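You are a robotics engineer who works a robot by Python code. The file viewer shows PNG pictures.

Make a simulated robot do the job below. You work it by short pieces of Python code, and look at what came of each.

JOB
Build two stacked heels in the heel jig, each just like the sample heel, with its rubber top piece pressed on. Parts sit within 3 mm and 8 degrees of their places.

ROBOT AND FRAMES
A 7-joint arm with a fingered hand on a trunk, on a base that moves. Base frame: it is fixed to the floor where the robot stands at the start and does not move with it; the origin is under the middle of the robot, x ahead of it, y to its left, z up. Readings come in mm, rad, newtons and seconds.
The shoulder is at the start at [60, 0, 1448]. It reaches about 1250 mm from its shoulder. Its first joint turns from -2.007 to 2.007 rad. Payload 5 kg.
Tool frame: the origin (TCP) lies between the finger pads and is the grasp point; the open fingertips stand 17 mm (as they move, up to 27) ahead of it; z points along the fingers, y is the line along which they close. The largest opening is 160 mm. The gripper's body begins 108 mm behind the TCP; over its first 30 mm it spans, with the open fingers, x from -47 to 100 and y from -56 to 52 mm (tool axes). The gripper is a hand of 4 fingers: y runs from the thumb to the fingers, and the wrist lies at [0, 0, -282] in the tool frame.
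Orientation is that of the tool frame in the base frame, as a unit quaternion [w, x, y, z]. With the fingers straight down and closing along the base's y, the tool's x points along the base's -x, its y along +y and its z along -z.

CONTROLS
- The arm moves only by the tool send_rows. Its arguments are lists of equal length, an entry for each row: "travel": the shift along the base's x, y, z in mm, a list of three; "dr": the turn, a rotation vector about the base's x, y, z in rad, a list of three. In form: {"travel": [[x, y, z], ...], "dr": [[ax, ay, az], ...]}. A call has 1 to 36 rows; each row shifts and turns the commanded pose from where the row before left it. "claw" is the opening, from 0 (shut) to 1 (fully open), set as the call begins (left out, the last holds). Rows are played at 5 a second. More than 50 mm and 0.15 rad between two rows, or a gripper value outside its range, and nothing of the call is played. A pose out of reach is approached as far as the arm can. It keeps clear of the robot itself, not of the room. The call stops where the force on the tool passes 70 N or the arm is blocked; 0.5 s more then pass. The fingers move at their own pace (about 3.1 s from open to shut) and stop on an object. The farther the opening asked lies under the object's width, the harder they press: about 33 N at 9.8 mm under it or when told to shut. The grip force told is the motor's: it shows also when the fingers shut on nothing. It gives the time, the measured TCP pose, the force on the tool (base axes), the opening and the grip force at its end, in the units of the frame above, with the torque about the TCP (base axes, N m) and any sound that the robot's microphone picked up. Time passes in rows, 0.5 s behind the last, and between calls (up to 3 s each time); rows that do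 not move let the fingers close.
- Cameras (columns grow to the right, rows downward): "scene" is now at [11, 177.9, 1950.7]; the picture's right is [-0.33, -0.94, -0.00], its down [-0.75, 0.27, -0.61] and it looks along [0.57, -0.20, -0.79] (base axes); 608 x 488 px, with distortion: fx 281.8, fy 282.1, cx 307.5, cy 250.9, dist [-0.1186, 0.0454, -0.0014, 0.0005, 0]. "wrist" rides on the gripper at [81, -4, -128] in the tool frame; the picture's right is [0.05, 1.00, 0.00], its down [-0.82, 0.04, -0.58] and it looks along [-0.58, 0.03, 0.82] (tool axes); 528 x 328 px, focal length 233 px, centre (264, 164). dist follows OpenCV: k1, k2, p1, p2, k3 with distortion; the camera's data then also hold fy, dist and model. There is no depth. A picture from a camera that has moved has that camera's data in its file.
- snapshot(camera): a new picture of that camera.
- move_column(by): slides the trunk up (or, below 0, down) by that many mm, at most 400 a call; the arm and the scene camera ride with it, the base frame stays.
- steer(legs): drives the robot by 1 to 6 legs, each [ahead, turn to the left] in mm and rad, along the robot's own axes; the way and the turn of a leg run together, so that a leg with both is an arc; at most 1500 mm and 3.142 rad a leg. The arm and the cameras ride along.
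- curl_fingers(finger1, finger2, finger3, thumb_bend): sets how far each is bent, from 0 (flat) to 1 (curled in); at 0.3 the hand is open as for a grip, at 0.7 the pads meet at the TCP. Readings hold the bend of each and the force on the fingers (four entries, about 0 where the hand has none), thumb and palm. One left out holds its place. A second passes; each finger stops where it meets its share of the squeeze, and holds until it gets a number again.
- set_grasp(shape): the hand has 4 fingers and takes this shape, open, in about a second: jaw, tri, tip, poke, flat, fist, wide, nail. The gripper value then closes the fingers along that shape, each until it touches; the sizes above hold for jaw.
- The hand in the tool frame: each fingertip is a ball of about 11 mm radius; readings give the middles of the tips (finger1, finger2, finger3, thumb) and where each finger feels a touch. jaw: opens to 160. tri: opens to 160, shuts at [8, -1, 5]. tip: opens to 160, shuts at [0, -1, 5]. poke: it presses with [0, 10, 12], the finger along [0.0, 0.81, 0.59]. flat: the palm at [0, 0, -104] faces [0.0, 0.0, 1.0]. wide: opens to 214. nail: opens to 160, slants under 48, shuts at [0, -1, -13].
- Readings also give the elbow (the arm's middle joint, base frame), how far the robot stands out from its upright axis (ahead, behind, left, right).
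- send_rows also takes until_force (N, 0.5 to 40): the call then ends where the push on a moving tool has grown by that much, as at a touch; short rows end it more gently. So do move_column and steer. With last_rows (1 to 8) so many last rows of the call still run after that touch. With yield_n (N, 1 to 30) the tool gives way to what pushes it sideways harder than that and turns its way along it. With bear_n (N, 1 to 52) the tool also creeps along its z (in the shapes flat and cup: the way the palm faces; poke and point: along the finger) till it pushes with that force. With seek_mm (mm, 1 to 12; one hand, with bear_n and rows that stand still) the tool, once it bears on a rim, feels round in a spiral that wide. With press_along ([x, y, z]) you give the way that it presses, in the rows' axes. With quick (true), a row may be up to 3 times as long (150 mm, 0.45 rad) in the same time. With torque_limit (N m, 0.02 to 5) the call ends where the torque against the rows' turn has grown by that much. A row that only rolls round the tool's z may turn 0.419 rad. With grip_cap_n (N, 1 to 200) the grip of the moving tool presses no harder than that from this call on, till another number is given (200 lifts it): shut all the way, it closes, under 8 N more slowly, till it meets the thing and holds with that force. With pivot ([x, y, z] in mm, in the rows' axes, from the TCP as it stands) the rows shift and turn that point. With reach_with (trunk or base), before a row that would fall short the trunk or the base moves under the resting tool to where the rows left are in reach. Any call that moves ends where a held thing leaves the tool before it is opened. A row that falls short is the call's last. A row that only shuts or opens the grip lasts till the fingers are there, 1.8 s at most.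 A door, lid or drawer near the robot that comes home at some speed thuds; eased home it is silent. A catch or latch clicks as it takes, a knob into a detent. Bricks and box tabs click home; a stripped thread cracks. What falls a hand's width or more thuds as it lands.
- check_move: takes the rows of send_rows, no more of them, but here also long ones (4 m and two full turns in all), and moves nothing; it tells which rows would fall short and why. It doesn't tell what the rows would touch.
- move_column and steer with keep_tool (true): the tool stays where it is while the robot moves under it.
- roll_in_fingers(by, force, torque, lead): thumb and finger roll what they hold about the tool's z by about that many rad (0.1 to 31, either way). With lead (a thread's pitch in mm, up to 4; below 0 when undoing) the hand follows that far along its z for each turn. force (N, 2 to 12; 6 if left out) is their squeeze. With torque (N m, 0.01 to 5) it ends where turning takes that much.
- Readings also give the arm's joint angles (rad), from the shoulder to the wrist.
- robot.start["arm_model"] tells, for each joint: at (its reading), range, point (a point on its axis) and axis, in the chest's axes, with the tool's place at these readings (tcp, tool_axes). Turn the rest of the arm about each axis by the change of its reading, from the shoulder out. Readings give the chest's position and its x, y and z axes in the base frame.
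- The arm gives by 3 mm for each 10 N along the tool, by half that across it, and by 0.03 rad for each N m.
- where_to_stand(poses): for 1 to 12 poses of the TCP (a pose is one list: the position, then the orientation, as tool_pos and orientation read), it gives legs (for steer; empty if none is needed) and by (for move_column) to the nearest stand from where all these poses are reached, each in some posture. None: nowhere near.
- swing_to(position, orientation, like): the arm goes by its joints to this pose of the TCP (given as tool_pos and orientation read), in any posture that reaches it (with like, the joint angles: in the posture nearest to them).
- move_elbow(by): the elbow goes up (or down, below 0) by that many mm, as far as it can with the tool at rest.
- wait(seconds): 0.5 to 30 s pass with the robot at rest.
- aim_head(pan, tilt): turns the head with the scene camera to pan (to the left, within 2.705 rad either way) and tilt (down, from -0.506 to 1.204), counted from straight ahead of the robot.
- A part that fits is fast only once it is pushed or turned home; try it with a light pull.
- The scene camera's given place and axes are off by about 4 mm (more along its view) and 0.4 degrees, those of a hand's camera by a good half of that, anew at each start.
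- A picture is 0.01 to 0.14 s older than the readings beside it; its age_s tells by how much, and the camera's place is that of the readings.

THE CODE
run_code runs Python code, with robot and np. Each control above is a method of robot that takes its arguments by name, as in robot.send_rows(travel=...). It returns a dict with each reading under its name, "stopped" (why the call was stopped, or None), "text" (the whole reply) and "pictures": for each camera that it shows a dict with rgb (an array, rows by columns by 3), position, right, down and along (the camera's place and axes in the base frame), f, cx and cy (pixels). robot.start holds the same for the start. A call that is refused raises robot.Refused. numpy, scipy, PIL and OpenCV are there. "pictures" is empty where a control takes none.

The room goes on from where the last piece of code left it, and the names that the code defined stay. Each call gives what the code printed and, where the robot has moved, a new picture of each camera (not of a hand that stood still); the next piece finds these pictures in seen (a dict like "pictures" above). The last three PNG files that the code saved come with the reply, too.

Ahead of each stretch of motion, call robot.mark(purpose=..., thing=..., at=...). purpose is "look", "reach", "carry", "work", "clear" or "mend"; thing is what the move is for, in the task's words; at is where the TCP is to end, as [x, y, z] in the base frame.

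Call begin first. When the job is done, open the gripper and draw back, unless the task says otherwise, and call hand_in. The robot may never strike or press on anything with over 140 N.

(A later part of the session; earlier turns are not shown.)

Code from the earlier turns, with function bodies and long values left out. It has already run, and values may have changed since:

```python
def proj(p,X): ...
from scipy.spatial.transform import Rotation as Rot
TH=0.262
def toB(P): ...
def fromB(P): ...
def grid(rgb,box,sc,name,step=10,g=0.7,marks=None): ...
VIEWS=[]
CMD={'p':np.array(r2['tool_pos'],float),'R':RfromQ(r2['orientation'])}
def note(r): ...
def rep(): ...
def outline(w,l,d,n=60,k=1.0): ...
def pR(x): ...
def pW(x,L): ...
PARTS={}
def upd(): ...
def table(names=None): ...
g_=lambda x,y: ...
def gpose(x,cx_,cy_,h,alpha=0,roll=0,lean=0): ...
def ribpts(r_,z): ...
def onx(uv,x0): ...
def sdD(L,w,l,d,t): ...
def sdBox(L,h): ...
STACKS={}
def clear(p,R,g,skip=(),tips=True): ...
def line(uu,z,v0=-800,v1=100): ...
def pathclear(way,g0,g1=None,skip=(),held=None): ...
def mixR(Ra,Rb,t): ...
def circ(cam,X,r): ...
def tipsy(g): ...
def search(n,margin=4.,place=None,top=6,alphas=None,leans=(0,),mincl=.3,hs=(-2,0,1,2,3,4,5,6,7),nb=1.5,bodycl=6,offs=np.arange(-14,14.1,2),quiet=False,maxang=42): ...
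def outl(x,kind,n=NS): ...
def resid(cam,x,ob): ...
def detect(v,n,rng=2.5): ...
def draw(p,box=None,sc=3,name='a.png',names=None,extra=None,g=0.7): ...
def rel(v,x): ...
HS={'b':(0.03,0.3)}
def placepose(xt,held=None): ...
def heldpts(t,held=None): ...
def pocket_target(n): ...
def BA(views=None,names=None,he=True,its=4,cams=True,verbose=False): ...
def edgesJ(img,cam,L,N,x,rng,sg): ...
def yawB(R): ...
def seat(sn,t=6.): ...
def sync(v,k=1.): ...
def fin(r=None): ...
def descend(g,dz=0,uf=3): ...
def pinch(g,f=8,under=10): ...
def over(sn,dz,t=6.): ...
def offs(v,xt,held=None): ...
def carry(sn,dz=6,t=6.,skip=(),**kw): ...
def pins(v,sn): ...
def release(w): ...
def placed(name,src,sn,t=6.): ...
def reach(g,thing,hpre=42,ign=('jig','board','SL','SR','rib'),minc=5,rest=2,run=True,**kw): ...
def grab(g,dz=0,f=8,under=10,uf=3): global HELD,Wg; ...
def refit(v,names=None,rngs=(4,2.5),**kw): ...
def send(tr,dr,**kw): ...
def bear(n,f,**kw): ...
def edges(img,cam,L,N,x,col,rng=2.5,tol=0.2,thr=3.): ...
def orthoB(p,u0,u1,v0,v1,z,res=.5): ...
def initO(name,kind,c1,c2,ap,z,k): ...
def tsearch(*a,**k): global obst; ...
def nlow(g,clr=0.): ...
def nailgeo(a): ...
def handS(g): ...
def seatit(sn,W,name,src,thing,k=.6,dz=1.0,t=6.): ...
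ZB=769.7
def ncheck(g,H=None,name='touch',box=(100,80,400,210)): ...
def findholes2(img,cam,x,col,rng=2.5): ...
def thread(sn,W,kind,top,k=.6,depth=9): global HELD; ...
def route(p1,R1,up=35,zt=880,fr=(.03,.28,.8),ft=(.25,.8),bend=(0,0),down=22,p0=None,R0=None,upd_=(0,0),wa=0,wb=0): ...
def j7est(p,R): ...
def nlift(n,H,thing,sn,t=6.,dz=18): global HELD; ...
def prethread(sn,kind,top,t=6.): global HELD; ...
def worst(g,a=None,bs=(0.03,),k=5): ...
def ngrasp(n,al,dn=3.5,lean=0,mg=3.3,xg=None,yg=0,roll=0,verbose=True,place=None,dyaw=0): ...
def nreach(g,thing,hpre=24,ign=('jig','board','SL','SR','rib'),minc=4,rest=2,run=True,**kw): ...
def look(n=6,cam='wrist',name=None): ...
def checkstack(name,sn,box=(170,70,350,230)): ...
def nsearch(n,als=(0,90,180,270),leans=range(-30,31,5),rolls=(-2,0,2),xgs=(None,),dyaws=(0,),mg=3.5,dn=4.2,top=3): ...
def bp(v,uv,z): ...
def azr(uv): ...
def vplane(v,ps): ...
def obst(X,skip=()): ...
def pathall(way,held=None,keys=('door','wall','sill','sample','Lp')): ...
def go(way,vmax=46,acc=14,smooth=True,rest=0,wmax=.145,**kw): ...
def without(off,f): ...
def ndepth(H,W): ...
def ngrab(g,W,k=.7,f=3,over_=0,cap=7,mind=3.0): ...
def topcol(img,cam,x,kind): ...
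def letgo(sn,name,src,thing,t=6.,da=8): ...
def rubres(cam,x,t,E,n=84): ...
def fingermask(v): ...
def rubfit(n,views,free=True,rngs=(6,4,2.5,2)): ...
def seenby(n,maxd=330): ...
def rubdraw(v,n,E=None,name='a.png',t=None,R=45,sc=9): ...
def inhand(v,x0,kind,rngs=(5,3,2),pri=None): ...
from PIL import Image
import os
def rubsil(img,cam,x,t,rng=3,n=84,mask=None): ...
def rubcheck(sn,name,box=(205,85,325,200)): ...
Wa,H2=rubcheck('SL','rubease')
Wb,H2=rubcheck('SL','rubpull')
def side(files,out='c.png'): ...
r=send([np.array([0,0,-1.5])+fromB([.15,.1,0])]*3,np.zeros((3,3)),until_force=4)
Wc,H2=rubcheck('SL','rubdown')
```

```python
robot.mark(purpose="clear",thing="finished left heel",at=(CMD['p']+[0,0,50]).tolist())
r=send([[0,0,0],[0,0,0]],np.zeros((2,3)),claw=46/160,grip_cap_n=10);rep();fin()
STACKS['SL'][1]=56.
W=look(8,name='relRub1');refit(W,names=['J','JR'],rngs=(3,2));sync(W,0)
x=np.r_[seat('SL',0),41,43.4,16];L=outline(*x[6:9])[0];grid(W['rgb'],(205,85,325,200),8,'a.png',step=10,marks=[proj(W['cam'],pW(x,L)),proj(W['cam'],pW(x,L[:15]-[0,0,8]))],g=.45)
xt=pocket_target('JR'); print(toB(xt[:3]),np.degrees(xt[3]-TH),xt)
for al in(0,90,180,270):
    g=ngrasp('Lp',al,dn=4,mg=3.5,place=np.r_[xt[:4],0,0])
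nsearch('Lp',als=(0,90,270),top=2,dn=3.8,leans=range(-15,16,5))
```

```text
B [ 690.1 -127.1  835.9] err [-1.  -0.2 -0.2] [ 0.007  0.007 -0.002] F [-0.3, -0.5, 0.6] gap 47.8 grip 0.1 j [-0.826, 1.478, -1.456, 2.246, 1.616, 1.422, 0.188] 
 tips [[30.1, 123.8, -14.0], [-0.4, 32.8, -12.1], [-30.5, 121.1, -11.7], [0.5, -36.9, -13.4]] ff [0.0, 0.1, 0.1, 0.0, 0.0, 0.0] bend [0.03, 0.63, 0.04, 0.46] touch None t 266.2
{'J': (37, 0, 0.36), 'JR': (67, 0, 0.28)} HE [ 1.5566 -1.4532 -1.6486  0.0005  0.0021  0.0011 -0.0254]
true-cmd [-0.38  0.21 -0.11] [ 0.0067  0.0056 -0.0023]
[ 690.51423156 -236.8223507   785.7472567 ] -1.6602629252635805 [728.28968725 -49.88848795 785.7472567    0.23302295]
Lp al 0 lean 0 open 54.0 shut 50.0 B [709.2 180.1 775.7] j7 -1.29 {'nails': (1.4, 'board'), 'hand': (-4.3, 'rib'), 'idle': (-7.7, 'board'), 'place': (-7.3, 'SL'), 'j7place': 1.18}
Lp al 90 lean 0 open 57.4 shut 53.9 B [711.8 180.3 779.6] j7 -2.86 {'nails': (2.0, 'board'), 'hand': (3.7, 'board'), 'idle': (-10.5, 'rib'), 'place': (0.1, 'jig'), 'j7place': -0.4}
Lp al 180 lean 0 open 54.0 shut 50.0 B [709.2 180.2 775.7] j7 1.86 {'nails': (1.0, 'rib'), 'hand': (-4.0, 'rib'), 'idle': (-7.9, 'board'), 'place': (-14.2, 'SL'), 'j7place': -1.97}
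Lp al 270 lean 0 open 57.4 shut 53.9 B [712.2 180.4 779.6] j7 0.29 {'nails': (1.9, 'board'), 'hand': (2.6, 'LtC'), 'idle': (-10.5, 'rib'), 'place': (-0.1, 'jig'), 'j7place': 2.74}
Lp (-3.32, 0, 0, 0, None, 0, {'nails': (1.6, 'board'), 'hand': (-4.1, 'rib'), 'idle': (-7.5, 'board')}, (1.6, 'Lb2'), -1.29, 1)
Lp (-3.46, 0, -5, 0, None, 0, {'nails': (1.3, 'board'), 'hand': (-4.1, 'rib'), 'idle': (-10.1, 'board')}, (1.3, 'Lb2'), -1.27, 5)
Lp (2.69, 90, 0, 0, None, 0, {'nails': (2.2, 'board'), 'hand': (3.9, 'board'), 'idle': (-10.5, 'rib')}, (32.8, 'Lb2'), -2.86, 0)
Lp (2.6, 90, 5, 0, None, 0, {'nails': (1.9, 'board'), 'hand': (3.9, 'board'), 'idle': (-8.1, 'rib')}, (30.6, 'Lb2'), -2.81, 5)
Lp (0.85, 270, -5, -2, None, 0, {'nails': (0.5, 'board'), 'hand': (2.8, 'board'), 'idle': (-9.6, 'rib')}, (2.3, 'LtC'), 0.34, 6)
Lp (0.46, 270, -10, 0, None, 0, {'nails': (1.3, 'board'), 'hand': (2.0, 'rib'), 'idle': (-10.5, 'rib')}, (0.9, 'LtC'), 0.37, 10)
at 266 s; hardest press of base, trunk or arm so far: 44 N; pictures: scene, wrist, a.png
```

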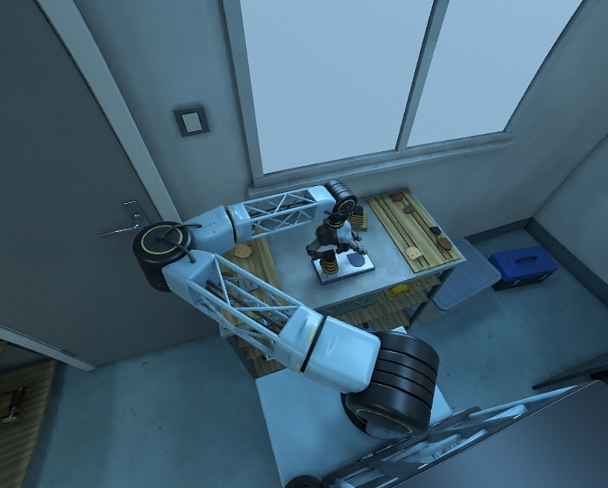

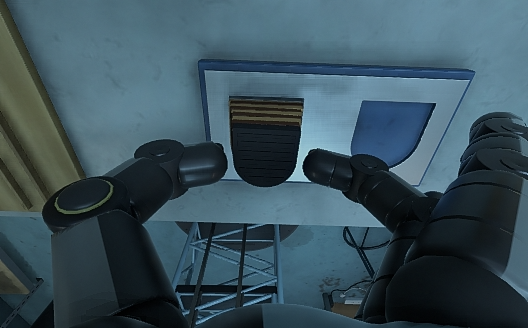

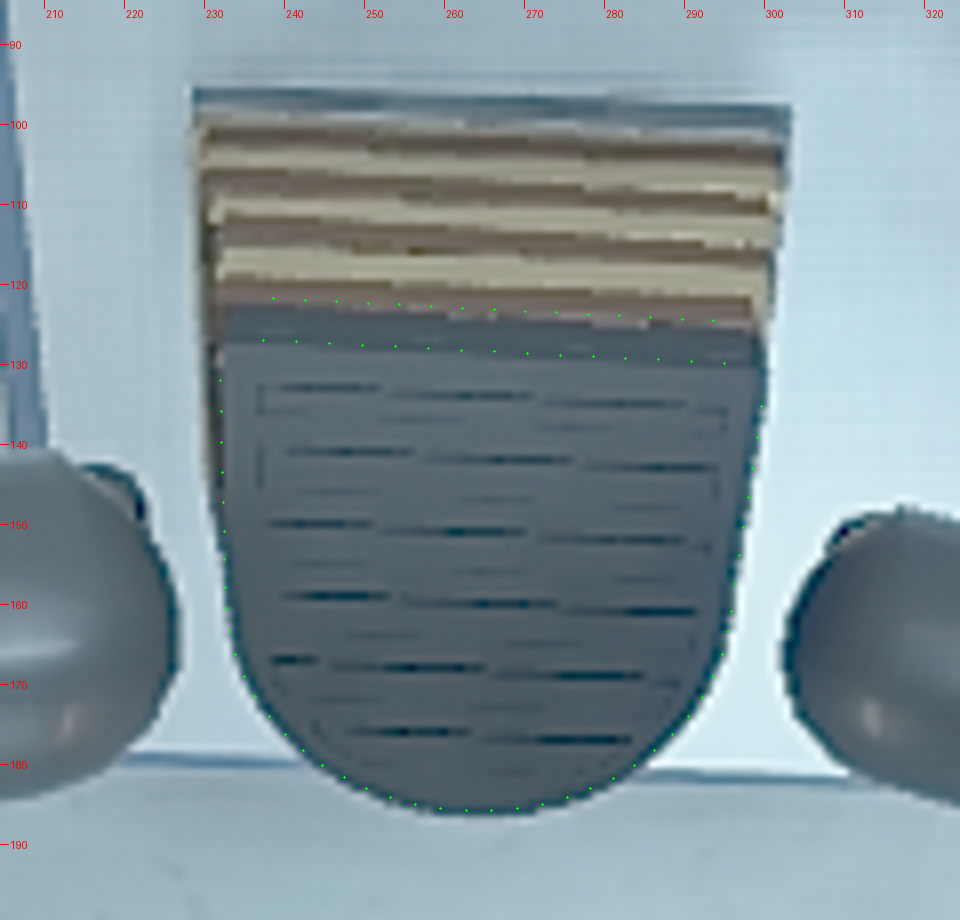

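```python
def pgrasp(n,al,mg=4,lean=0,roll=0,place=None,ztip=None,h=None,xg=None):
    """deep pad pinch in the nail shape; the lowest tip at ztip when shut, or the pad centres' mean h over the top"""
    x=PARTS[n]['x'];w,l,d=x[6:9];across=al%180==0;span=w if across else l;cx_=(xg if xg is not None else -9) if across else d-l/2
    aa=np.arange(30,100,.1);pg=np.array([nailgeo(a)[0][0]-nailgeo(a)[1][0]-22 for a in aa]);ac=np.interp(span,pg,aa);ao=np.interp(span+2*mg,pg,aa)
    fc,tc,fn,tn=nailgeo(ac);R=pR(x)*Rot.from_euler('z',np.radians(al))*Rot.from_euler('x',np.pi)*Rot.from_euler('x',np.radians(roll))*Rot.from_euler('y',np.radians(lean))
    p=pW(x,np.array([cx_,0,h or 0]))-R.apply([0,(fc[0]-10+tc[0]+12)/2,(fc[1]+tc[1])/2])
    if h is None:S=handS(ac)[:2];p[2]+=(ZB if ztip is None else ztip)-(p+R.apply(S[:,:3]))[:,2].min()
    G=dict(n=n,p=p,R=R,gap=ac,ao=ao,al=al,ask=ac-10)
    print(n,'al',al,'open %.1f shut %.1f'%(ao,ac),'B',toB(p).round(1),'roll %.2f'%j7est(p,R)[0],'pad h',[round(float(pR(x).inv().apply(p+R.apply([0,*c])-x[:3])[2]),1) for c in(fc,tc)])
    return G
def worstp(g,a,bs,skip=('board',),k=4,dz=0):
    HS['b']=bs;S=handS(a);HS['b']=(0.03,.22);o=obst(g['p']+[0,0,dz]+g['R'].apply(S[:,:3]),(g['n'],))
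    print('  ',sorted((round(float((v-S[:,3]).min()),1),kk,int((v-S[:,3]).argmin())) for kk,v in o.items() if kk not in skip)[:k])
for al in(270,90):
    g=pgrasp('Lp',al);worstp(g,g['ao'],(.03,),dz=3);worstp(g,g['gap'],(.03,.1,.22))
    Rr=Rot.from_euler('z',xt[3])*pR(PARTS['Lp']['x']).inv();G=dict(n='Lp',p=xt[:3]+[0,0,3.5]+Rr.apply(g['p']-PARTS['Lp']['x'][:3]),R=Rr*g['R']);worstp(G,g['ao'],(.03,.1,.22),skip=())
HS['b']=(0.03,);S=handS(66);x=PARTS['Lp']['x'];g=pgrasp('Lp',270);L=pR(x).inv().apply(g['p']+g['R'].apply(S[:,:3])-x[:3]);print('pins',(sdBox(L-[0,0,27],np.array([1.6,11.6,27]))-S[:,3]).min());HS['b']=(0.03,.22)
```

```text
Lp al 270 open 73.8 shut 65.4 B [712.1 180.4 783.2] roll 0.29 pad h [1.3, 3.7]
   [(8.4, 'LtC', 25), (12.2, 'rib', 24), (35.3, 'Lb2', 7), (80.4, 'LtB', 25)]
   [(-7.8, 'rib', 28), (-1.7, 'LtC', 27), (22.9, 'Lb2', 62), (79.8, 'LtB', 25)]
   [(-3.2, 'jig', 0), (14.1, 'board', 1), (71.5, 'SL', 17), (92.3, 'sample', 20)]
Lp al 90 open 73.8 shut 65.4 B [711.9 180.4 783.1] roll -2.85 pad h [1.2, 3.6]
   [(11.7, 'rib', 24), (33.2, 'Lb2', 15), (48.9, 'LtC', 17), (138.4, 'LtB', 20)]
   [(-8.1, 'rib', 28), (33.0, 'Lb2', 16), (49.1, 'LtC', 17), (136.7, 'LtB', 20)]
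   [(-3.1, 'jig', 0), (14.0, 'board', 1), (32.9, 'sample', 25), (54.2, 'SL', 67)]
Lp al 270 open 73.8 shut 65.4 B [712.1 180.4 783.2] roll 0.29 pad h [1.3, 3.7]
pins 14.23673112394496
at 266 s; hardest press of base, trunk or arm so far: 44 N; pictures: none, as the robot has not moved
```

```python
def pyaw(g,dy):
    x=PARTS[g['n']]['x'];c=pW(x,np.array([16-x[7]+x[6]/2,0,0]));Rz=Rot.from_rotvec(pR(x).apply([0,0,np.radians(dy)]));g['p']=c+Rz.apply(g['p']-c);g['R']=Rz*g['R'];return g
for dy in(-4,-6,-8):
    g=pyaw(pgrasp('Lp',90),dy);worstp(g,g['gap'],(.03,.1,.22))
g=pyaw(pgrasp('Lp',90),-6)
W=nreach(g,'second plate with its two pins, on the left tray',up=34,hpre=32,zt=900,down=45,wb=1,minc=8,fr=(.02,.35,.92))
```

```text
Lp al 90 open 73.8 shut 65.4 B [711.9 180.4 783.1] roll -2.85 pad h [1.2, 3.6]
   [(-3.9, 'rib', 28), (36.4, 'Lb2', 16), (48.0, 'LtC', 17), (135.6, 'LtB', 20)]
Lp al 90 open 73.8 shut 65.4 B [711.9 180.4 783.1] roll -2.85 pad h [1.2, 3.6]
   [(-3.3, 'rib', 29), (38.0, 'Lb2', 15), (47.7, 'LtC', 17), (135.2, 'LtB', 20)]
Lp al 90 open 73.8 shut 65.4 B [711.9 180.4 783.1] roll -2.85 pad h [1.2, 3.6]
   [(-6.5, 'rib', 29), (39.5, 'Lb2', 15), (47.4, 'LtC', 17), (134.9, 'LtB', 20)]
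Lp al 90 open 73.8 shut 65.4 B [711.9 180.4 783.1] roll -2.85 pad h [1.2, 3.6]
roll 1.39 (j5+j7 now 1.80) -> 3.53 turn -89 res [-1.  3.  0.]
[('SL', (4.4, 0.0)), ('Lp', (5.1, 1.0)), ('board', (28.1, 1.0)), ('rib', (36.3, 1.0))] 16
every row is in reach
NOT RUN every row is in reach
fingertips at the last pose, as now bent (base frame): [[526.0, 300.0, 796.0], [608.0, 351.0, 795.0], [515.0, 359.0, 794.0], [675.0, 367.0, 797.0]]
at 266 s; hardest press of base, trunk or arm so far: 44 N; pictures: scene, wrist
```

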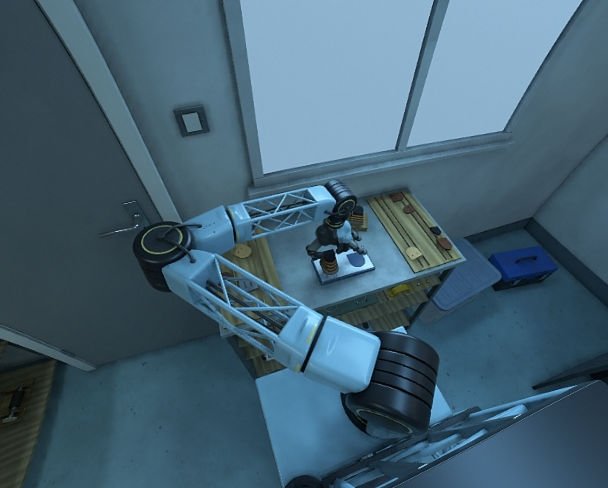

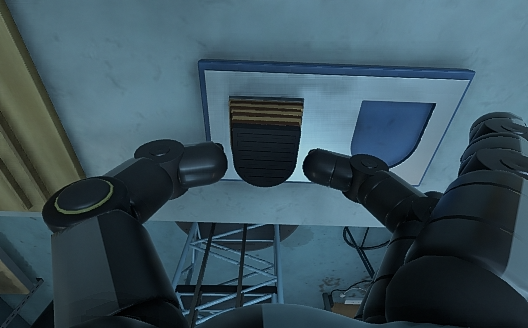

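```python
g=pyaw(pgrasp('Lp',90),-5)
W=nreach(g,'second plate with its two pins, on the left tray',up=34,hpre=32,zt=900,down=45,wb=1,minc=4,fr=(.02,.35,.92))
```

```text
Lp al 90 open 73.8 shut 65.4 B [711.9 180.4 783.1] roll -2.85 pad h [1.2, 3.6]
roll 1.39 (j5+j7 now 1.80) -> 3.52 turn -88 res [-1.  3.  0.]
[('SL', (4.4, 0.0)), ('Lp', (5.1, 1.0)), ('board', (28.1, 1.0)), ('rib', (35.6, 1.0))] 16
every row is in reach
B [711.9 180.4 814.7] err [ 0.1 -0.3 -0.4] [ 0.008 -0.004 -0.005] F [0.5, -0.3, -0.8] gap 74.1 grip 0.2 j [-1.361, 1.567, -1.468, 2.103, 1.628, 1.48, 2.402] 
 tips [[30.2, 124.9, -14.3], [0.0, 48.6, 6.8], [-29.4, 124.5, -15.6], [0.1, -50.1, 3.9]] ff [0.1, 0.0, 0.1, 0.1, 0.2, 0.1] bend [0.02, 0.51, 0.01, 0.52] touch None t 269.9
{'LtA': (32, 1, 0.28), 'LtC': (84, 2, 0.21), 'Lb2': (77, 2, 0.76), 'Lp': (80, 0, 0.33)} HE [ 1.5385 -1.4543 -1.6486  0.0005  0.0022  0.0011 -0.0478]
Lp   [694.7 179.  780.1] yaw -175.3 tilt rx,ry [-0.1  0.1] wld [59.7 66.6 16. ] sd [0.26 0.08] [0.1 0.2]
moved [ 0.  0. -0.]
true-cmd [ 0.03 -0.37 -1.21] [ 0.0037 -0.0054 -0.0047]
at 270 s; hardest press of base, trunk or arm so far: 44 N; pictures: scene, wrist, a.png
```

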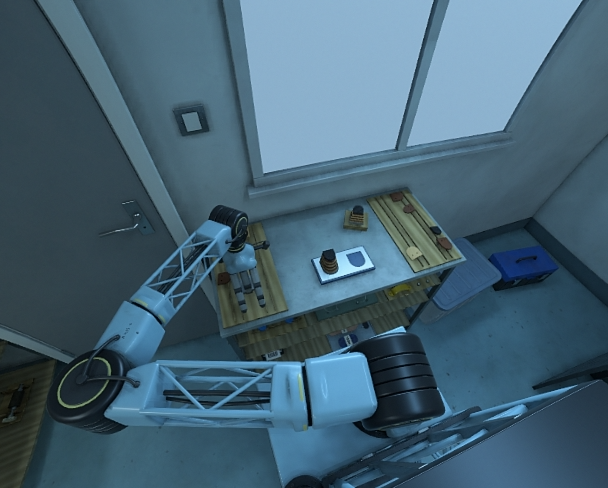

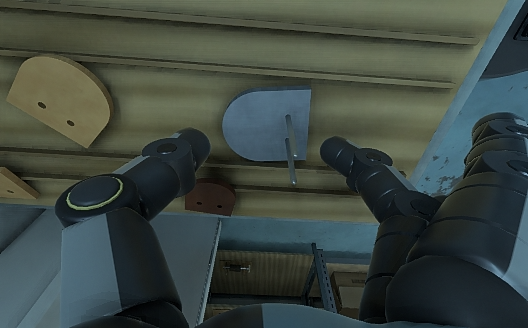

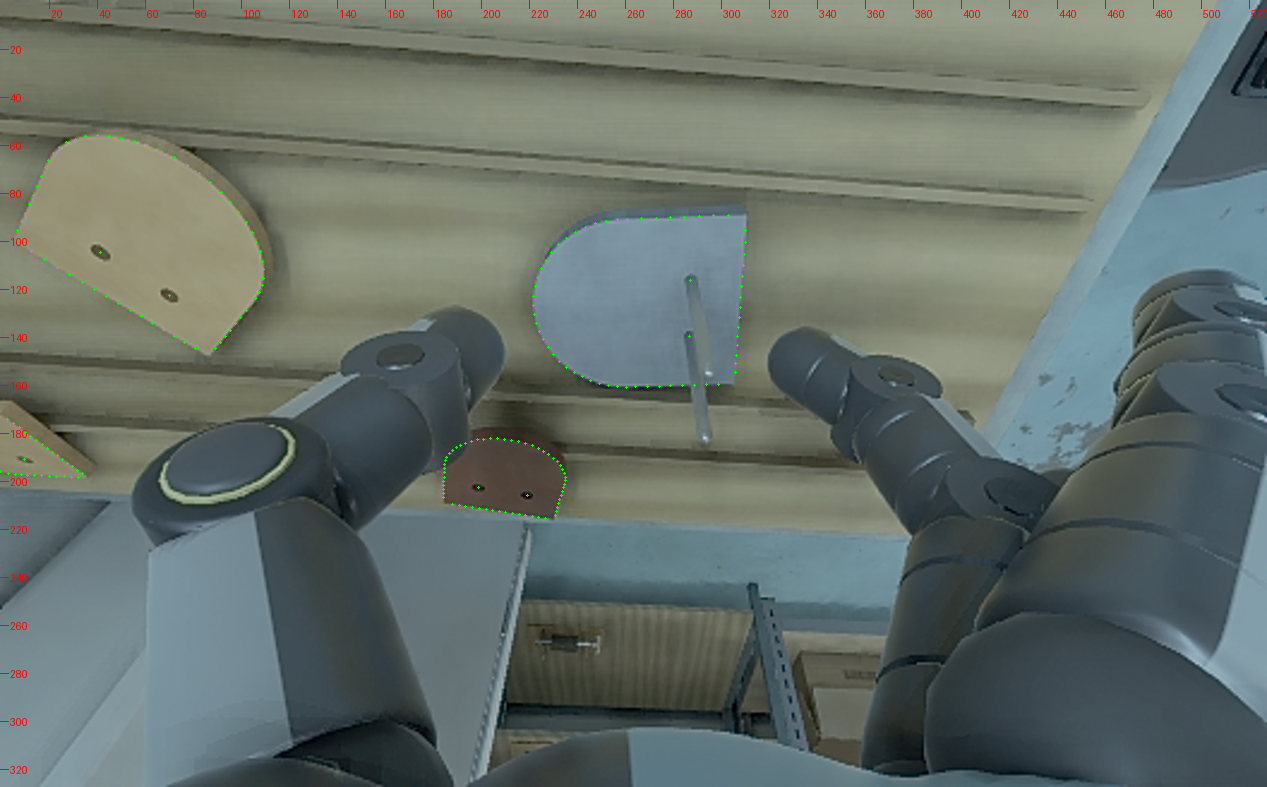

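```python
def padh(H,W):
    p,R,wld=H
    for lab,t_,r_ in(('finger',W['tips'][1],10),('thumb',W['tips'][3],12)):
        L=R.inv().apply(t_-p);print(lab,'pad centre h %.1f'%L[2],'gap %.1f'%(sdD(L,*wld,10)-r_),'at',L[:2].round(1))
g=pyaw(pgrasp('Lp',90),-5)
sync(W,.6);r=go([(g['p']+[0,0,1],g['R'])],vmax=5,acc=3,until_force=2.5);fin()
W,H=ncheck(g);padh(H,W)
```

```text
Lp al 90 open 73.8 shut 65.4 B [711.9 180.4 783.1] roll -2.85 pad h [1.2, 3.6]
true-cmd [ 0.03 -0.37 -1.21] [ 0.0037 -0.0054 -0.0047]
STOPPED stopped in row 7: the force on the tool changed by as much as was asked; the commanded pose now lies on the row's line, as far along as the tool got
B [710.1 181.5 787.4] err [-1.7  0.8  0. ] [ 0.003  0.    -0.002] F [-0.8, 0.6, 1.2] gap 74.0 grip 0.0 j [-1.36, 1.587, -1.426, 2.098, 1.663, 1.454, 2.402] 
 tips [[30.2, 124.9, -14.3], [0.0, 48.6, 6.8], [-29.4, 124.5, -15.6], [0.1, -50.1, 3.9]] ff [0.1, 1.5, 0.0, 0.0, 0.2, 0.1] bend [0.02, 0.51, 0.01, 0.52] touch [None, [2.9, 48.5, 19.3], None, None] t 272.0
inhand p [ 2.19 15.48  7.8 ] yaw,rx,ry [-84.8   0.1  -0.2] chg [-0.4 -0.5 -0.1] [-0.1 -0.1 -0. ] n 83 0 rms 0.65 sd [0.14 0.08 0.27] [0.3 0.3 0.4] holes []
finger nail depth 10.4 edge gap 18.0 at [34.  -5.3] pad centre h 0.9
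thumb nail depth 9.9 edge gap 18.7 at [-69.2   4.1] pad centre h 4.1
finger pad centre h 0.9 gap 6.8 at [32.8 -5.2]
thumb pad centre h 4.1 gap 3.6 at [-65.5   3.9]
at 272 s; hardest press of base, trunk or arm so far: 44 N; pictures: scene, wrist, a.png
```

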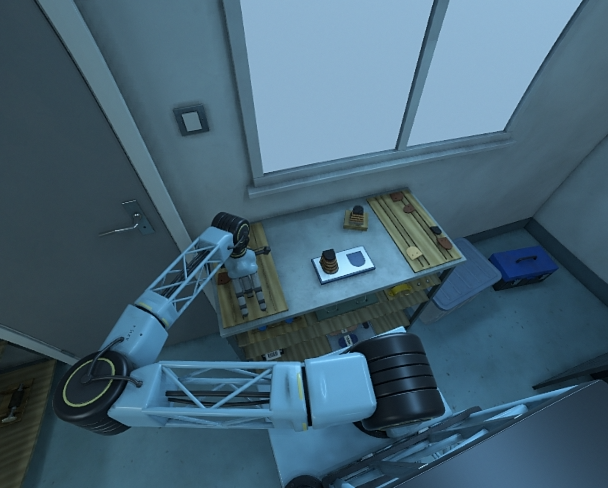

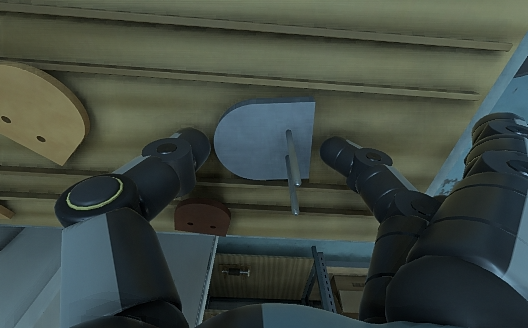

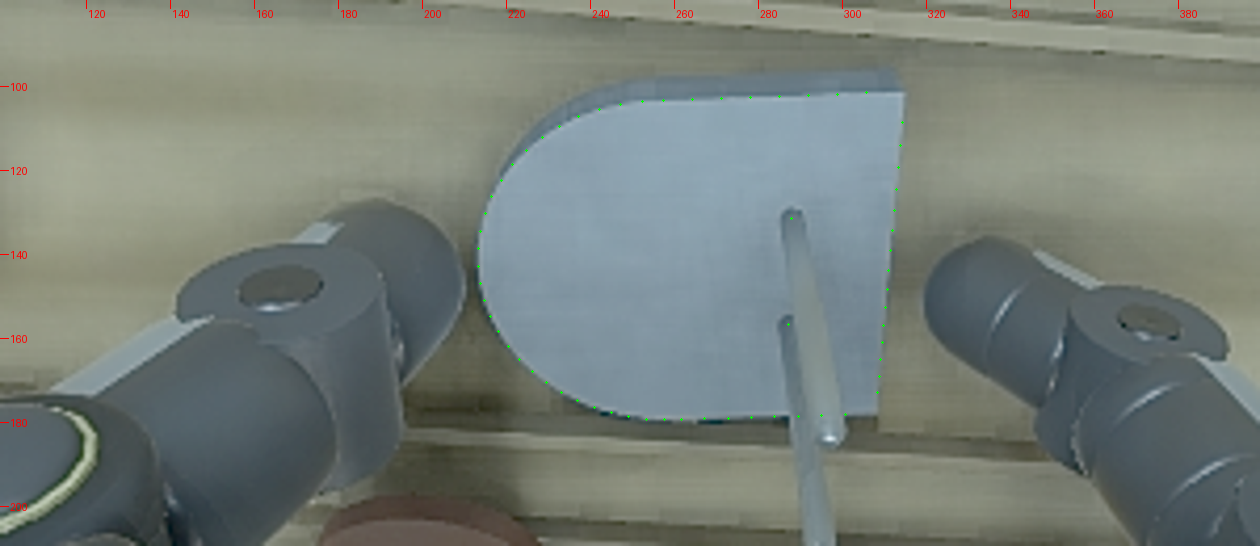

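```python
d_=fromB([.8,-.3,0])
r=note(robot.send_rows(travel=[d_.tolist()]*2+[[0,0,0]]*4,dr=[[0,0,0]]*6,bear_n=3,claw=65/160,grip_cap_n=10));CMD['p']=np.r_[CMD['p'][:2]+2*d_[:2],r['tool_pos'][2]];rep();fin()
W,H=ncheck(g,H);padh(H,W)
```

```text
B [714.9 180.7 784.8] err [1.4 0.6 0. ] [0.005 0.    0.005] F [0.0, 0.4, 3.2] gap 66.4 grip 4.1 j [-1.354, 1.587, -1.419, 2.091, 1.667, 1.449, 2.393] 
 tips [[30.0, 103.1, 1.6], [0.5, 40.6, 2.6], [-30.3, 103.1, 1.0], [-0.4, -43.0, -0.2]] ff [0.4, 3.6, 0.0, 0.0, 2.5, 0.0] bend [0.2, 0.56, 0.21, 0.5] touch [[36.8, 103.7, 8.1], [-0.8, 32.7, 6.4], None, [1.8, -33.3, 5.9]] t 275.2
inhand p [ 1.48 17.18  4.47] yaw,rx,ry [-85.9  -0.   -0.2] chg [-0.7  1.7 -3.3] [-0.1 -0.  -1.1] n 62 0 rms 0.68 sd [0.2  0.09 0.36] [0.3 0.4 0.4] holes []
finger nail depth 9.5 edge gap 7.4 at [23.4 -3.2] pad centre h 1.8
thumb nail depth 9.1 edge gap 12.7 at [-63.3   3. ] pad centre h 4.9
finger pad centre h 1.8 gap -2.5 at [23.3 -2.6]
thumb pad centre h 4.9 gap -1.3 at [-60.1   2.4]
at 275 s; hardest press of base, trunk or arm so far: 44 N; pictures: scene, wrist, a.png
```

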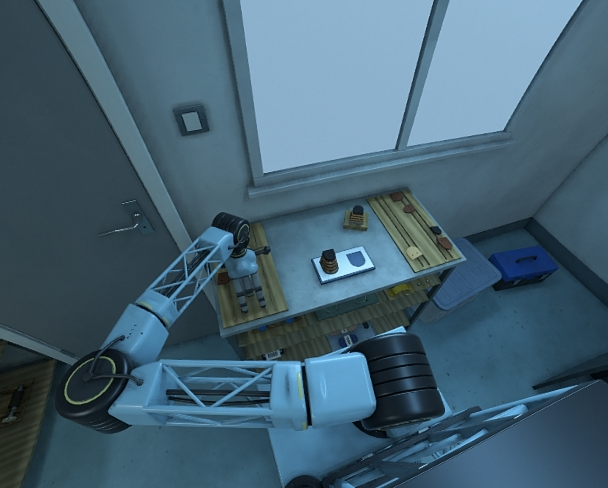

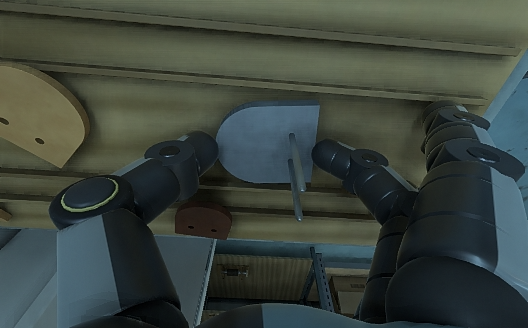

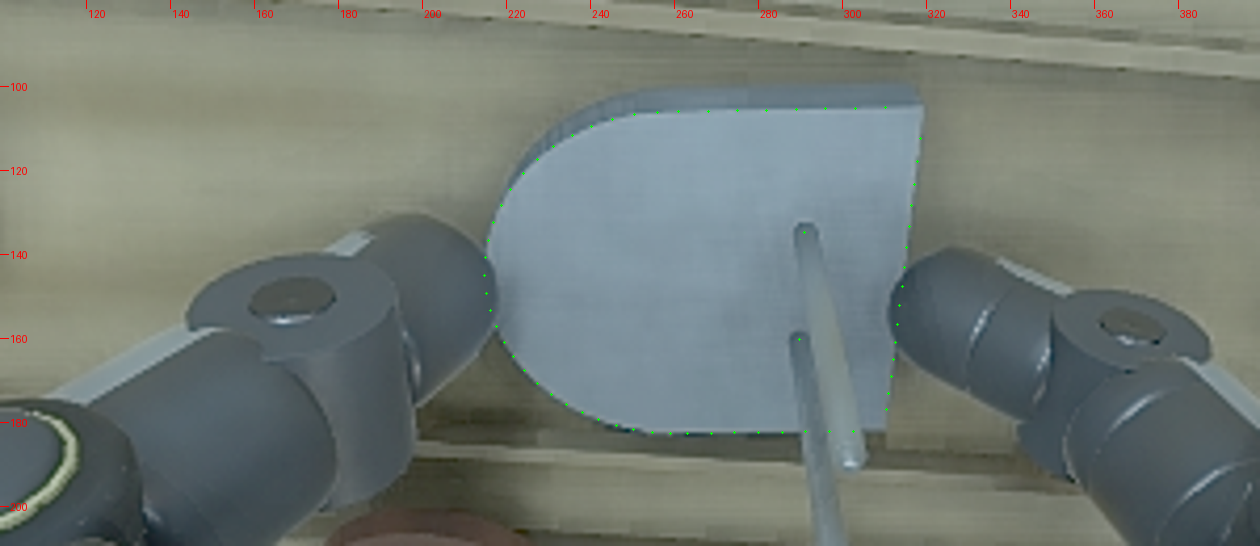

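```python
r=bear(4,9)
r=bear(4,9,claw=57/160,grip_cap_n=10)
W,H=ncheck(g,H);padh(H,W)
```

```text
B [713.  180.8 783.4] err [-0.5  0.7  0. ] [ 0.001 -0.001  0.004] F [-1.0, 2.4, 8.9] gap 66.1 grip 3.9 j [-1.354, 1.587, -1.417, 2.089, 1.665, 1.447, 2.396] 
 tips [[29.9, 103.3, 0.0], [0.5, 40.6, 2.6], [-29.8, 102.8, -1.0], [0.9, -44.5, 0.1]] ff [0.5, 4.1, 0.0, 0.1, 5.4, 0.0] bend [0.2, 0.55, 0.2, 0.5] touch [[36.5, 104.1, 6.6], [-0.3, 33.2, 5.0], None, [2.7, -38.4, 8.7]] t 276.3
 stopped None
B [712.3 180.6 784.2] err [-1.2  0.5  0. ] [ 0.003 -0.003  0.005] F [-1.7, -0.3, 10.8] gap 65.1 grip 5.7 j [-1.354, 1.587, -1.415, 2.089, 1.667, 1.445, 2.396] 
 tips [[30.1, 107.1, -2.1], [-0.5, 41.6, 0.4], [-30.4, 106.6, -0.9], [0.4, -44.4, -1.8]] ff [0.1, 7.5, 0.0, 0.0, 7.2, 0.0] bend [0.17, 0.56, 0.17, 0.5] touch [None, [-0.3, 35.2, 6.7], None, [2.4, -40.1, 7.4]] t 277.3
 stopped None
inhand p [ 1.58 17.07  2.68] yaw,rx,ry [-85.6   0.   -0.2] chg [ 0.1 -0.1 -1.8] [ 0.1 -0.   0.3] n 62 0 rms 0.34 sd [0.2  0.09 0.35] [0.3 0.4 0.4] holes []
finger nail depth 9.1 edge gap 8.3 at [24.3 -3.5] pad centre h 2.2
thumb nail depth 9.3 edge gap 13.9 at [-64.4   3.3] pad centre h 4.7
finger pad centre h 2.2 gap -1.4 at [24.3 -3.9]
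thumb pad centre h 4.7 gap -0.1 at [-61.4   3.5]
at 277 s; hardest press of base, trunk or arm so far: 44 N; pictures: scene, wrist, a.png
```

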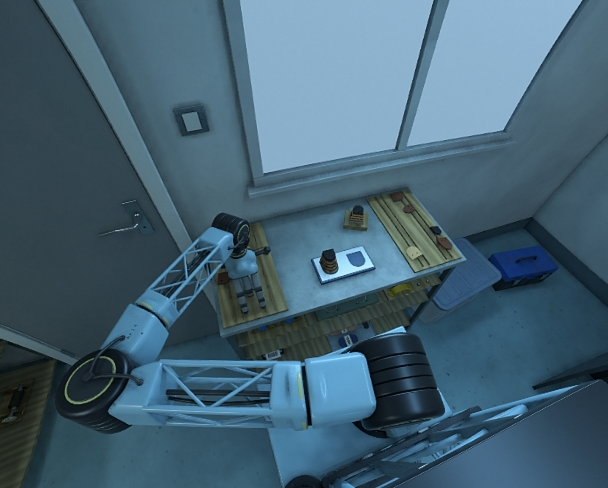

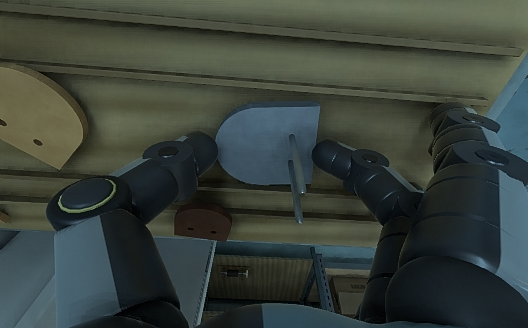

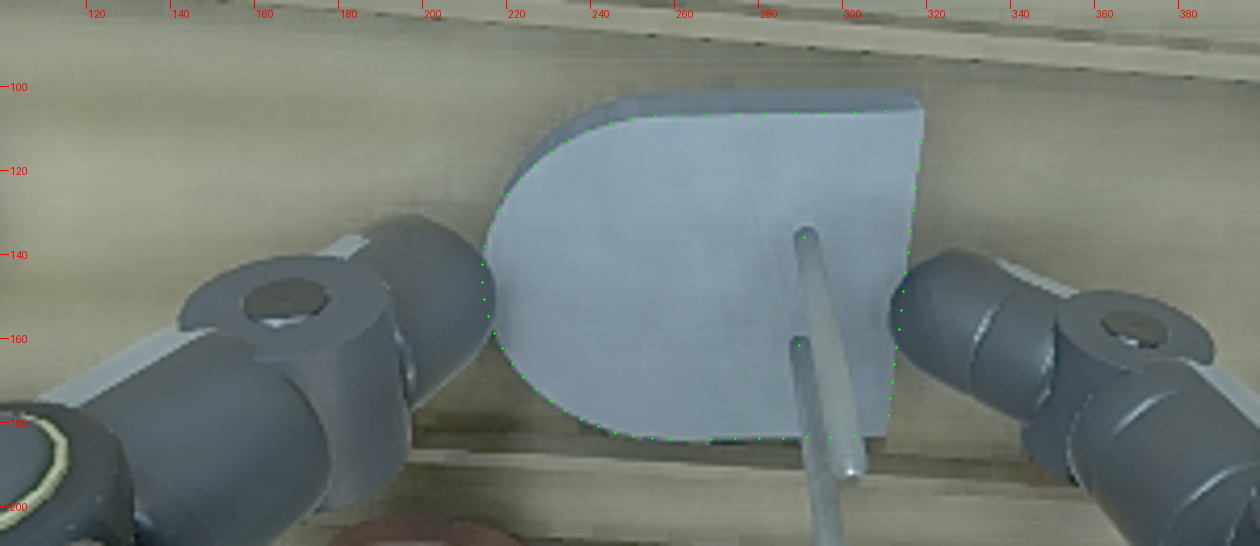

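```python
PARTS['Lp']['on']=False
xt=pocket_target('JR');xt[2]=STACKS['SL'][0][2]
robot.mark(purpose="carry",thing="second plate to the right pocket of the heel jig",at=placepose(xt,H)[0].tolist())
r=go([(CMD['p']+[0,0,15],CMD['R'])],vmax=4,acc=2);fin()
W=look(6,name='liftLp');upd();HELD=inhand(W,H,'plate');ndepth(HELD,W);padh(HELD,W)
draw(W,(100,80,400,230),4.2,'a.png',g=.5,extra=[W['held']],names=['Sr'])
```

```text
STOPPED stopped in row 5: the held thing left the tool; the commanded pose is now the measured one
B [711.3 180.5 792.3] err [0. 0. 0.] [0. 0. 0.] F [-0.7, 0.4, -0.9] gap 60.7 grip 9.7 j [-1.354, 1.569, -1.424, 2.093, 1.646, 1.443, 2.396] 
 tips [[30.0, 120.4, -9.9], [-0.6, 37.6, -2.0], [-31.0, 121.1, -11.6], [0.3, -40.7, -4.4]] ff [0.1, 0.0, 0.0, 0.1, 0.0, 0.0] bend [0.05, 0.59, 0.05, 0.46] touch None t 278.8
inhand p [ 8.48 18.31 -3.93] yaw,rx,ry [-81.4   3.6 -24.5] chg [ 6.9  1.2 -6.6] [  4.5 -24.1   4.2] n 34 0 rms 2.09 sd [1.5  0.23 2.6 ] [1.6 0.7 1. ] holes []
finger nail depth 17.8 edge gap -3.0 at [  9.3 -12. ] pad centre h -8.4
thumb nail depth -12.3 edge gap 9.2 at [-59.8   0.4] pad centre h 25.0
finger pad centre h -8.4 gap -10.5 at [ 15.5 -12.2]
thumb pad centre h 25.0 gap 13.3 at [-54.    1.6]
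at 279 s; hardest press of base, trunk or arm so far: 44 N; pictures: scene, wrist, a.png
```

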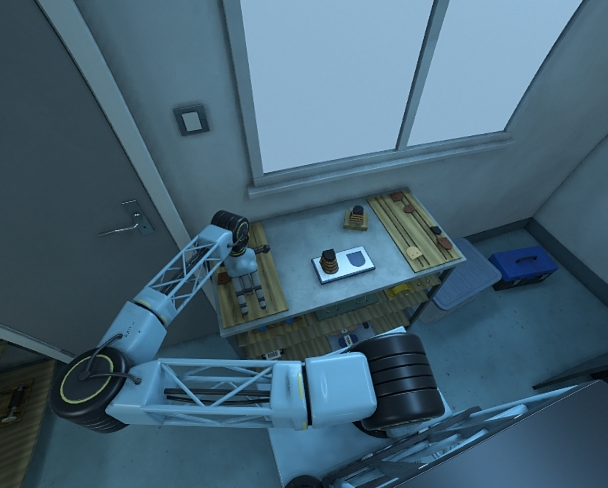

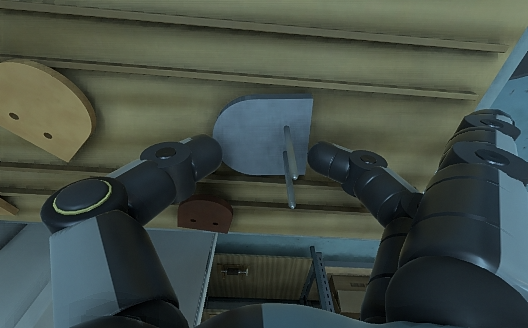

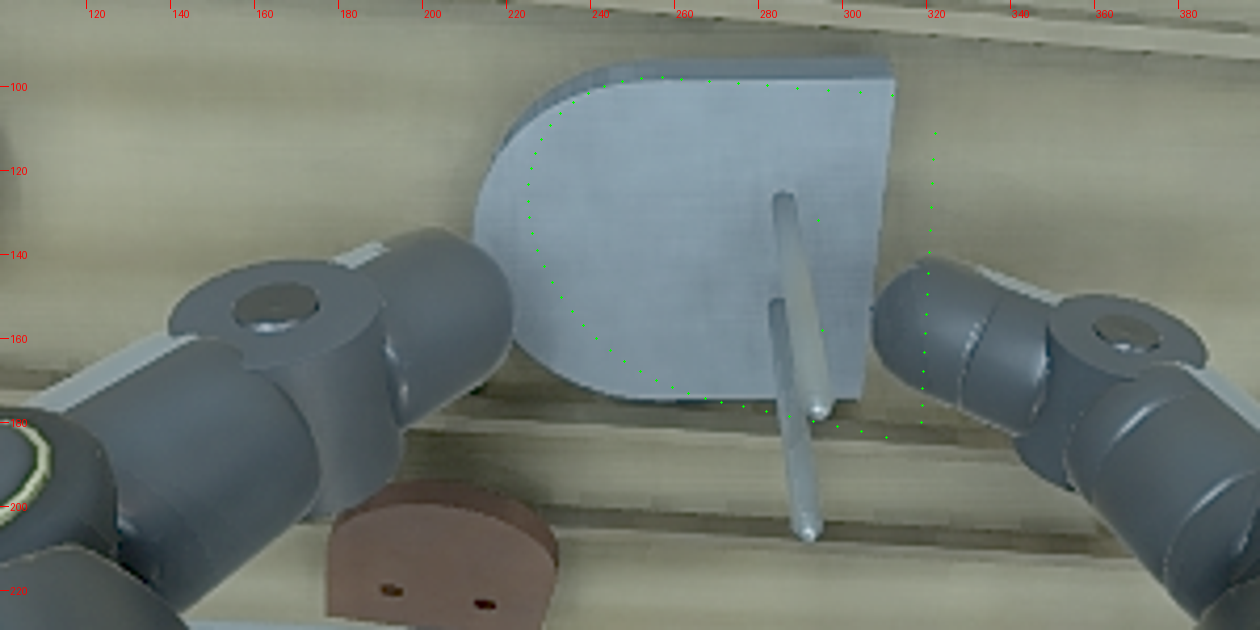

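```python
old=PARTS['Lp']['x'].copy()
for v in VIEWS:v.get('obs',{}).pop('Lp',None)
PARTS['Lp']['on']=True;PARTS['Lp']['pri']={2:(780.15,.15),4:(0,.003),5:(0,.003),6:(59.7,.1),7:(66.7,.1),8:(16,.01)}
refit(W,names=['Lp','LtC','Lb2'],rngs=(7,4,2.5));table(['Lp']);print('moved',toB((PARTS['Lp']['x']-old)[:3]).round(1));sync(W,0)
H=rel(W,PARTS['Lp']['x']);H=inhand(W,H,'plate');padh(H,W);ndepth(H,W)
draw(W,(120,80,400,230),4.5,'a.png',g=.5,extra=[W['held']],names=['Sr'])
```

```text
{'Lp': (61, 0, 0.61), 'LtC': (58, 2, 0.19), 'Lb2': (84, 2, 0.41)} HE [ 1.5065 -1.4574 -1.6509  0.0004  0.002   0.0012 -0.1378]
Lp   [698.4 177.5 780.1] yaw -176.4 tilt rx,ry [-0. -0.] wld [59.7 66.6 16. ] sd [0.14 0.09] [0.2 0.2]
moved [ 3.7 -1.4  0. ]
true-cmd [ 1.19  0.03 -0.5 ] [-0.0004 -0.0009  0.0003]
inhand p [ 2.91 14.1  11.89] yaw,rx,ry [-86.2  -0.2  -0.5] chg [-0.1 -0.   0.2] [-0.3 -0.3  0. ] n 62 0 rms 0.6 sd [0.2  0.08 0.4 ] [0.3 0.4 0.6] holes []
finger pad centre h 13.7 gap 5.5 at [23.3 -5.1]
thumb pad centre h 16.7 gap 5.2 at [-54.7   1. ]
finger nail depth -2.6 edge gap 5.4 at [21.4 -4.3] pad centre h 13.7
thumb nail depth -2.7 edge gap 4.1 at [-54.8   0.7] pad centre h 16.7
at 279 s; hardest press of base, trunk or arm so far: 44 N; pictures: a.png
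```

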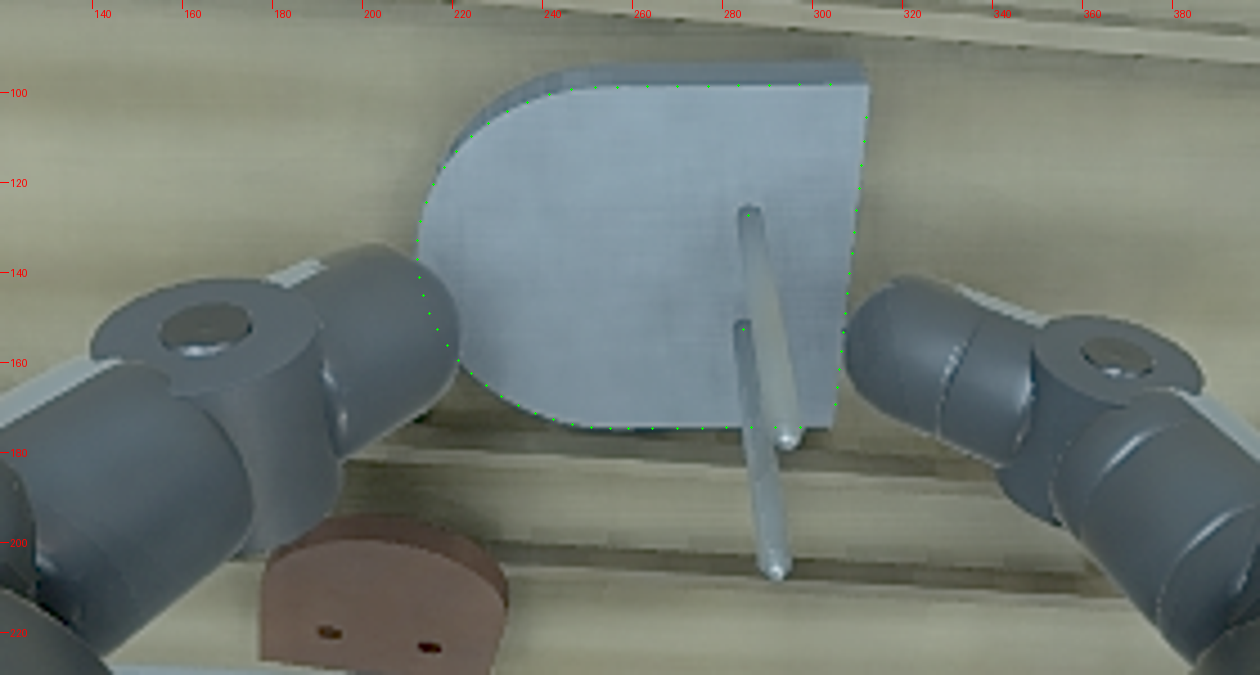

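```python
sync(W,1.)
robot.mark(purpose="mend",thing="grip the second plate anew with the nails",at=(CMD['p']+fromB([1.8,-1.6,-7])).tolist())
d_=fromB([1.8,-1.6,0])
r=send([d_/2]*2+[[0,0,-2.]]*5,np.zeros((7,3)),claw=62/160,until_force=2.5);rep();fin()
W,H=ncheck(g);padh(H,W)
```

```text
true-cmd [ 1.19  0.03 -0.5 ] [-0.0004 -0.0009  0.0003]
B [714.9 179.2 782.7] err [0.6 0.3 0.9] [ 0.     0.001 -0.   ] F [0.8, 0.0, 1.0] gap 61.5 grip 0.2 j [-1.347, 1.573, -1.407, 2.087, 1.658, 1.431, 2.391] 
 tips [[29.5, 125.7, -14.7], [0.0, 40.5, -1.0], [-30.5, 123.8, -15.4], [-0.7, -44.0, -3.0]] ff [0.0, 0.1, 0.0, 0.0, 1.0, 0.1] bend [0.01, 0.56, 0.02, 0.43] touch [None, None, None, [0.8, -33.7, 3.9]] t 280.6
inhand p [ 0.88 16.6   2.71] yaw,rx,ry [-86.3  -0.1  -0.3] chg [-0.3  0.1 -0.4] [-0.2 -0.3 -0.1] n 60 0 rms 0.2 sd [0.19 0.09 0.33] [0.3 0.4 0.4] holes []
finger nail depth 7.6 edge gap 6.3 at [22.3 -2.3] pad centre h 3.6
thumb nail depth 7.9 edge gap 10.5 at [-61.1   3.1] pad centre h 6.0
finger pad centre h 3.6 gap -1.4 at [23.8 -2.4]
thumb pad centre h 6.0 gap -0.3 at [-60.5   2.3]
at 281 s; hardest press of base, trunk or arm so far: 44 N; pictures: scene, wrist, a.png
```

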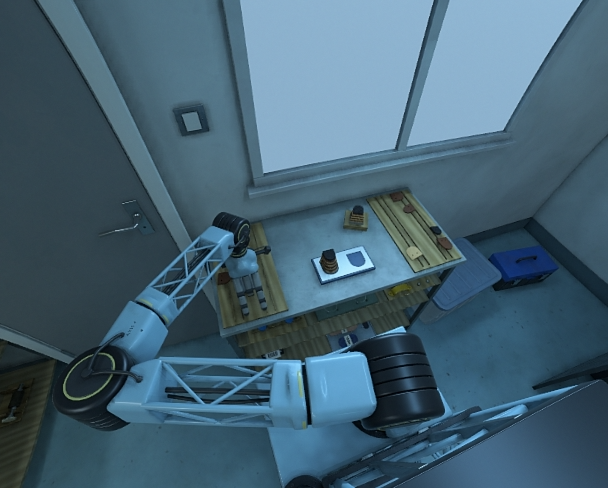

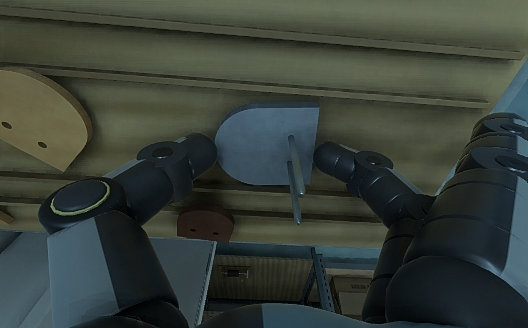

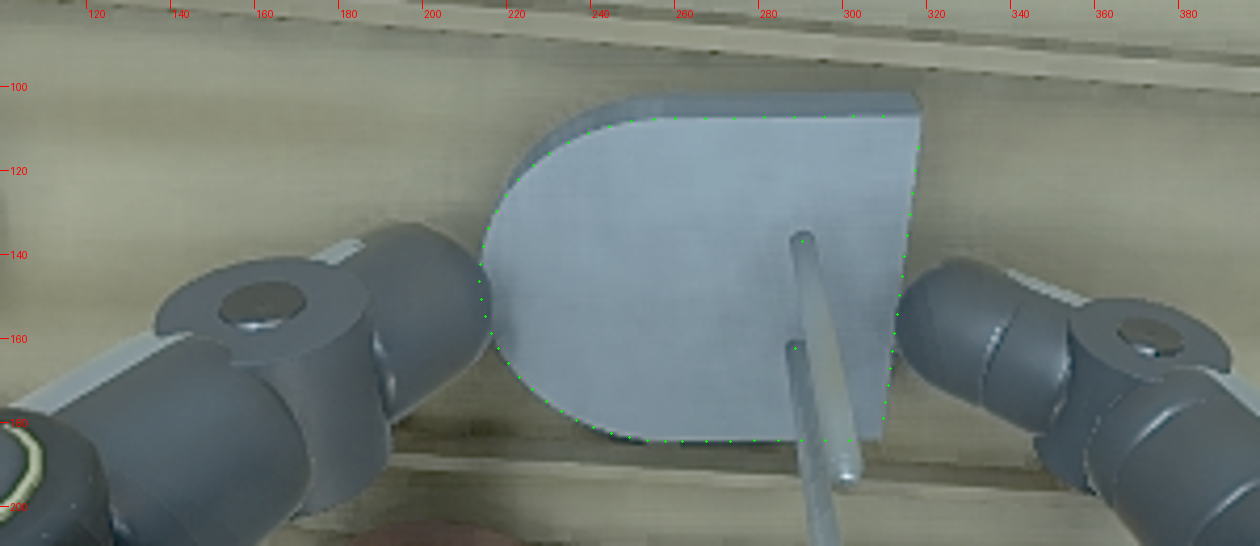

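```python
r=bear(6,4,claw=55/160,grip_cap_n=10)
W,H=ncheck(g,H);padh(H,W)
```

```text
B [714.6 179.1 782.3] err [0.3 0.2 0. ] [ 0.     0.001 -0.   ] F [-0.6, -0.9, 4.8] gap 58.9 grip 5.2 j [-1.346, 1.573, -1.403, 2.086, 1.658, 1.428, 2.393] 
 tips [[29.6, 111.2, -3.8], [0.3, 37.8, -2.9], [-29.5, 111.1, -4.0], [-0.1, -41.6, -5.3]] ff [0.1, 4.9, 0.1, 0.0, 4.1, 0.0] bend [0.14, 0.58, 0.13, 0.43] touch [None, [-0.2, 32.4, 3.0], None, [0.3, -35.3, 3.4]] t 282.6
 stopped None
inhand p [ 1.03 16.6   1.63] yaw,rx,ry [-86.1  -0.1  -0.3] chg [ 0.1  0.  -1.1] [-0.1  0.   0.2] n 57 0 rms 0.31 sd [0.23 0.09 0.4 ] [0.3 0.4 0.5] holes []
finger nail depth 6.6 edge gap 2.4 at [18.4 -2.3] pad centre h 4.4
thumb nail depth 6.8 edge gap 6.3 at [-56.8   2.9] pad centre h 7.2
finger pad centre h 4.4 gap -3.2 at [21.1 -2.2]
thumb pad centre h 7.2 gap -1.5 at [-58.1   2.9]
at 283 s; hardest press of base, trunk or arm so far: 44 N; pictures: scene, wrist, a.png
```

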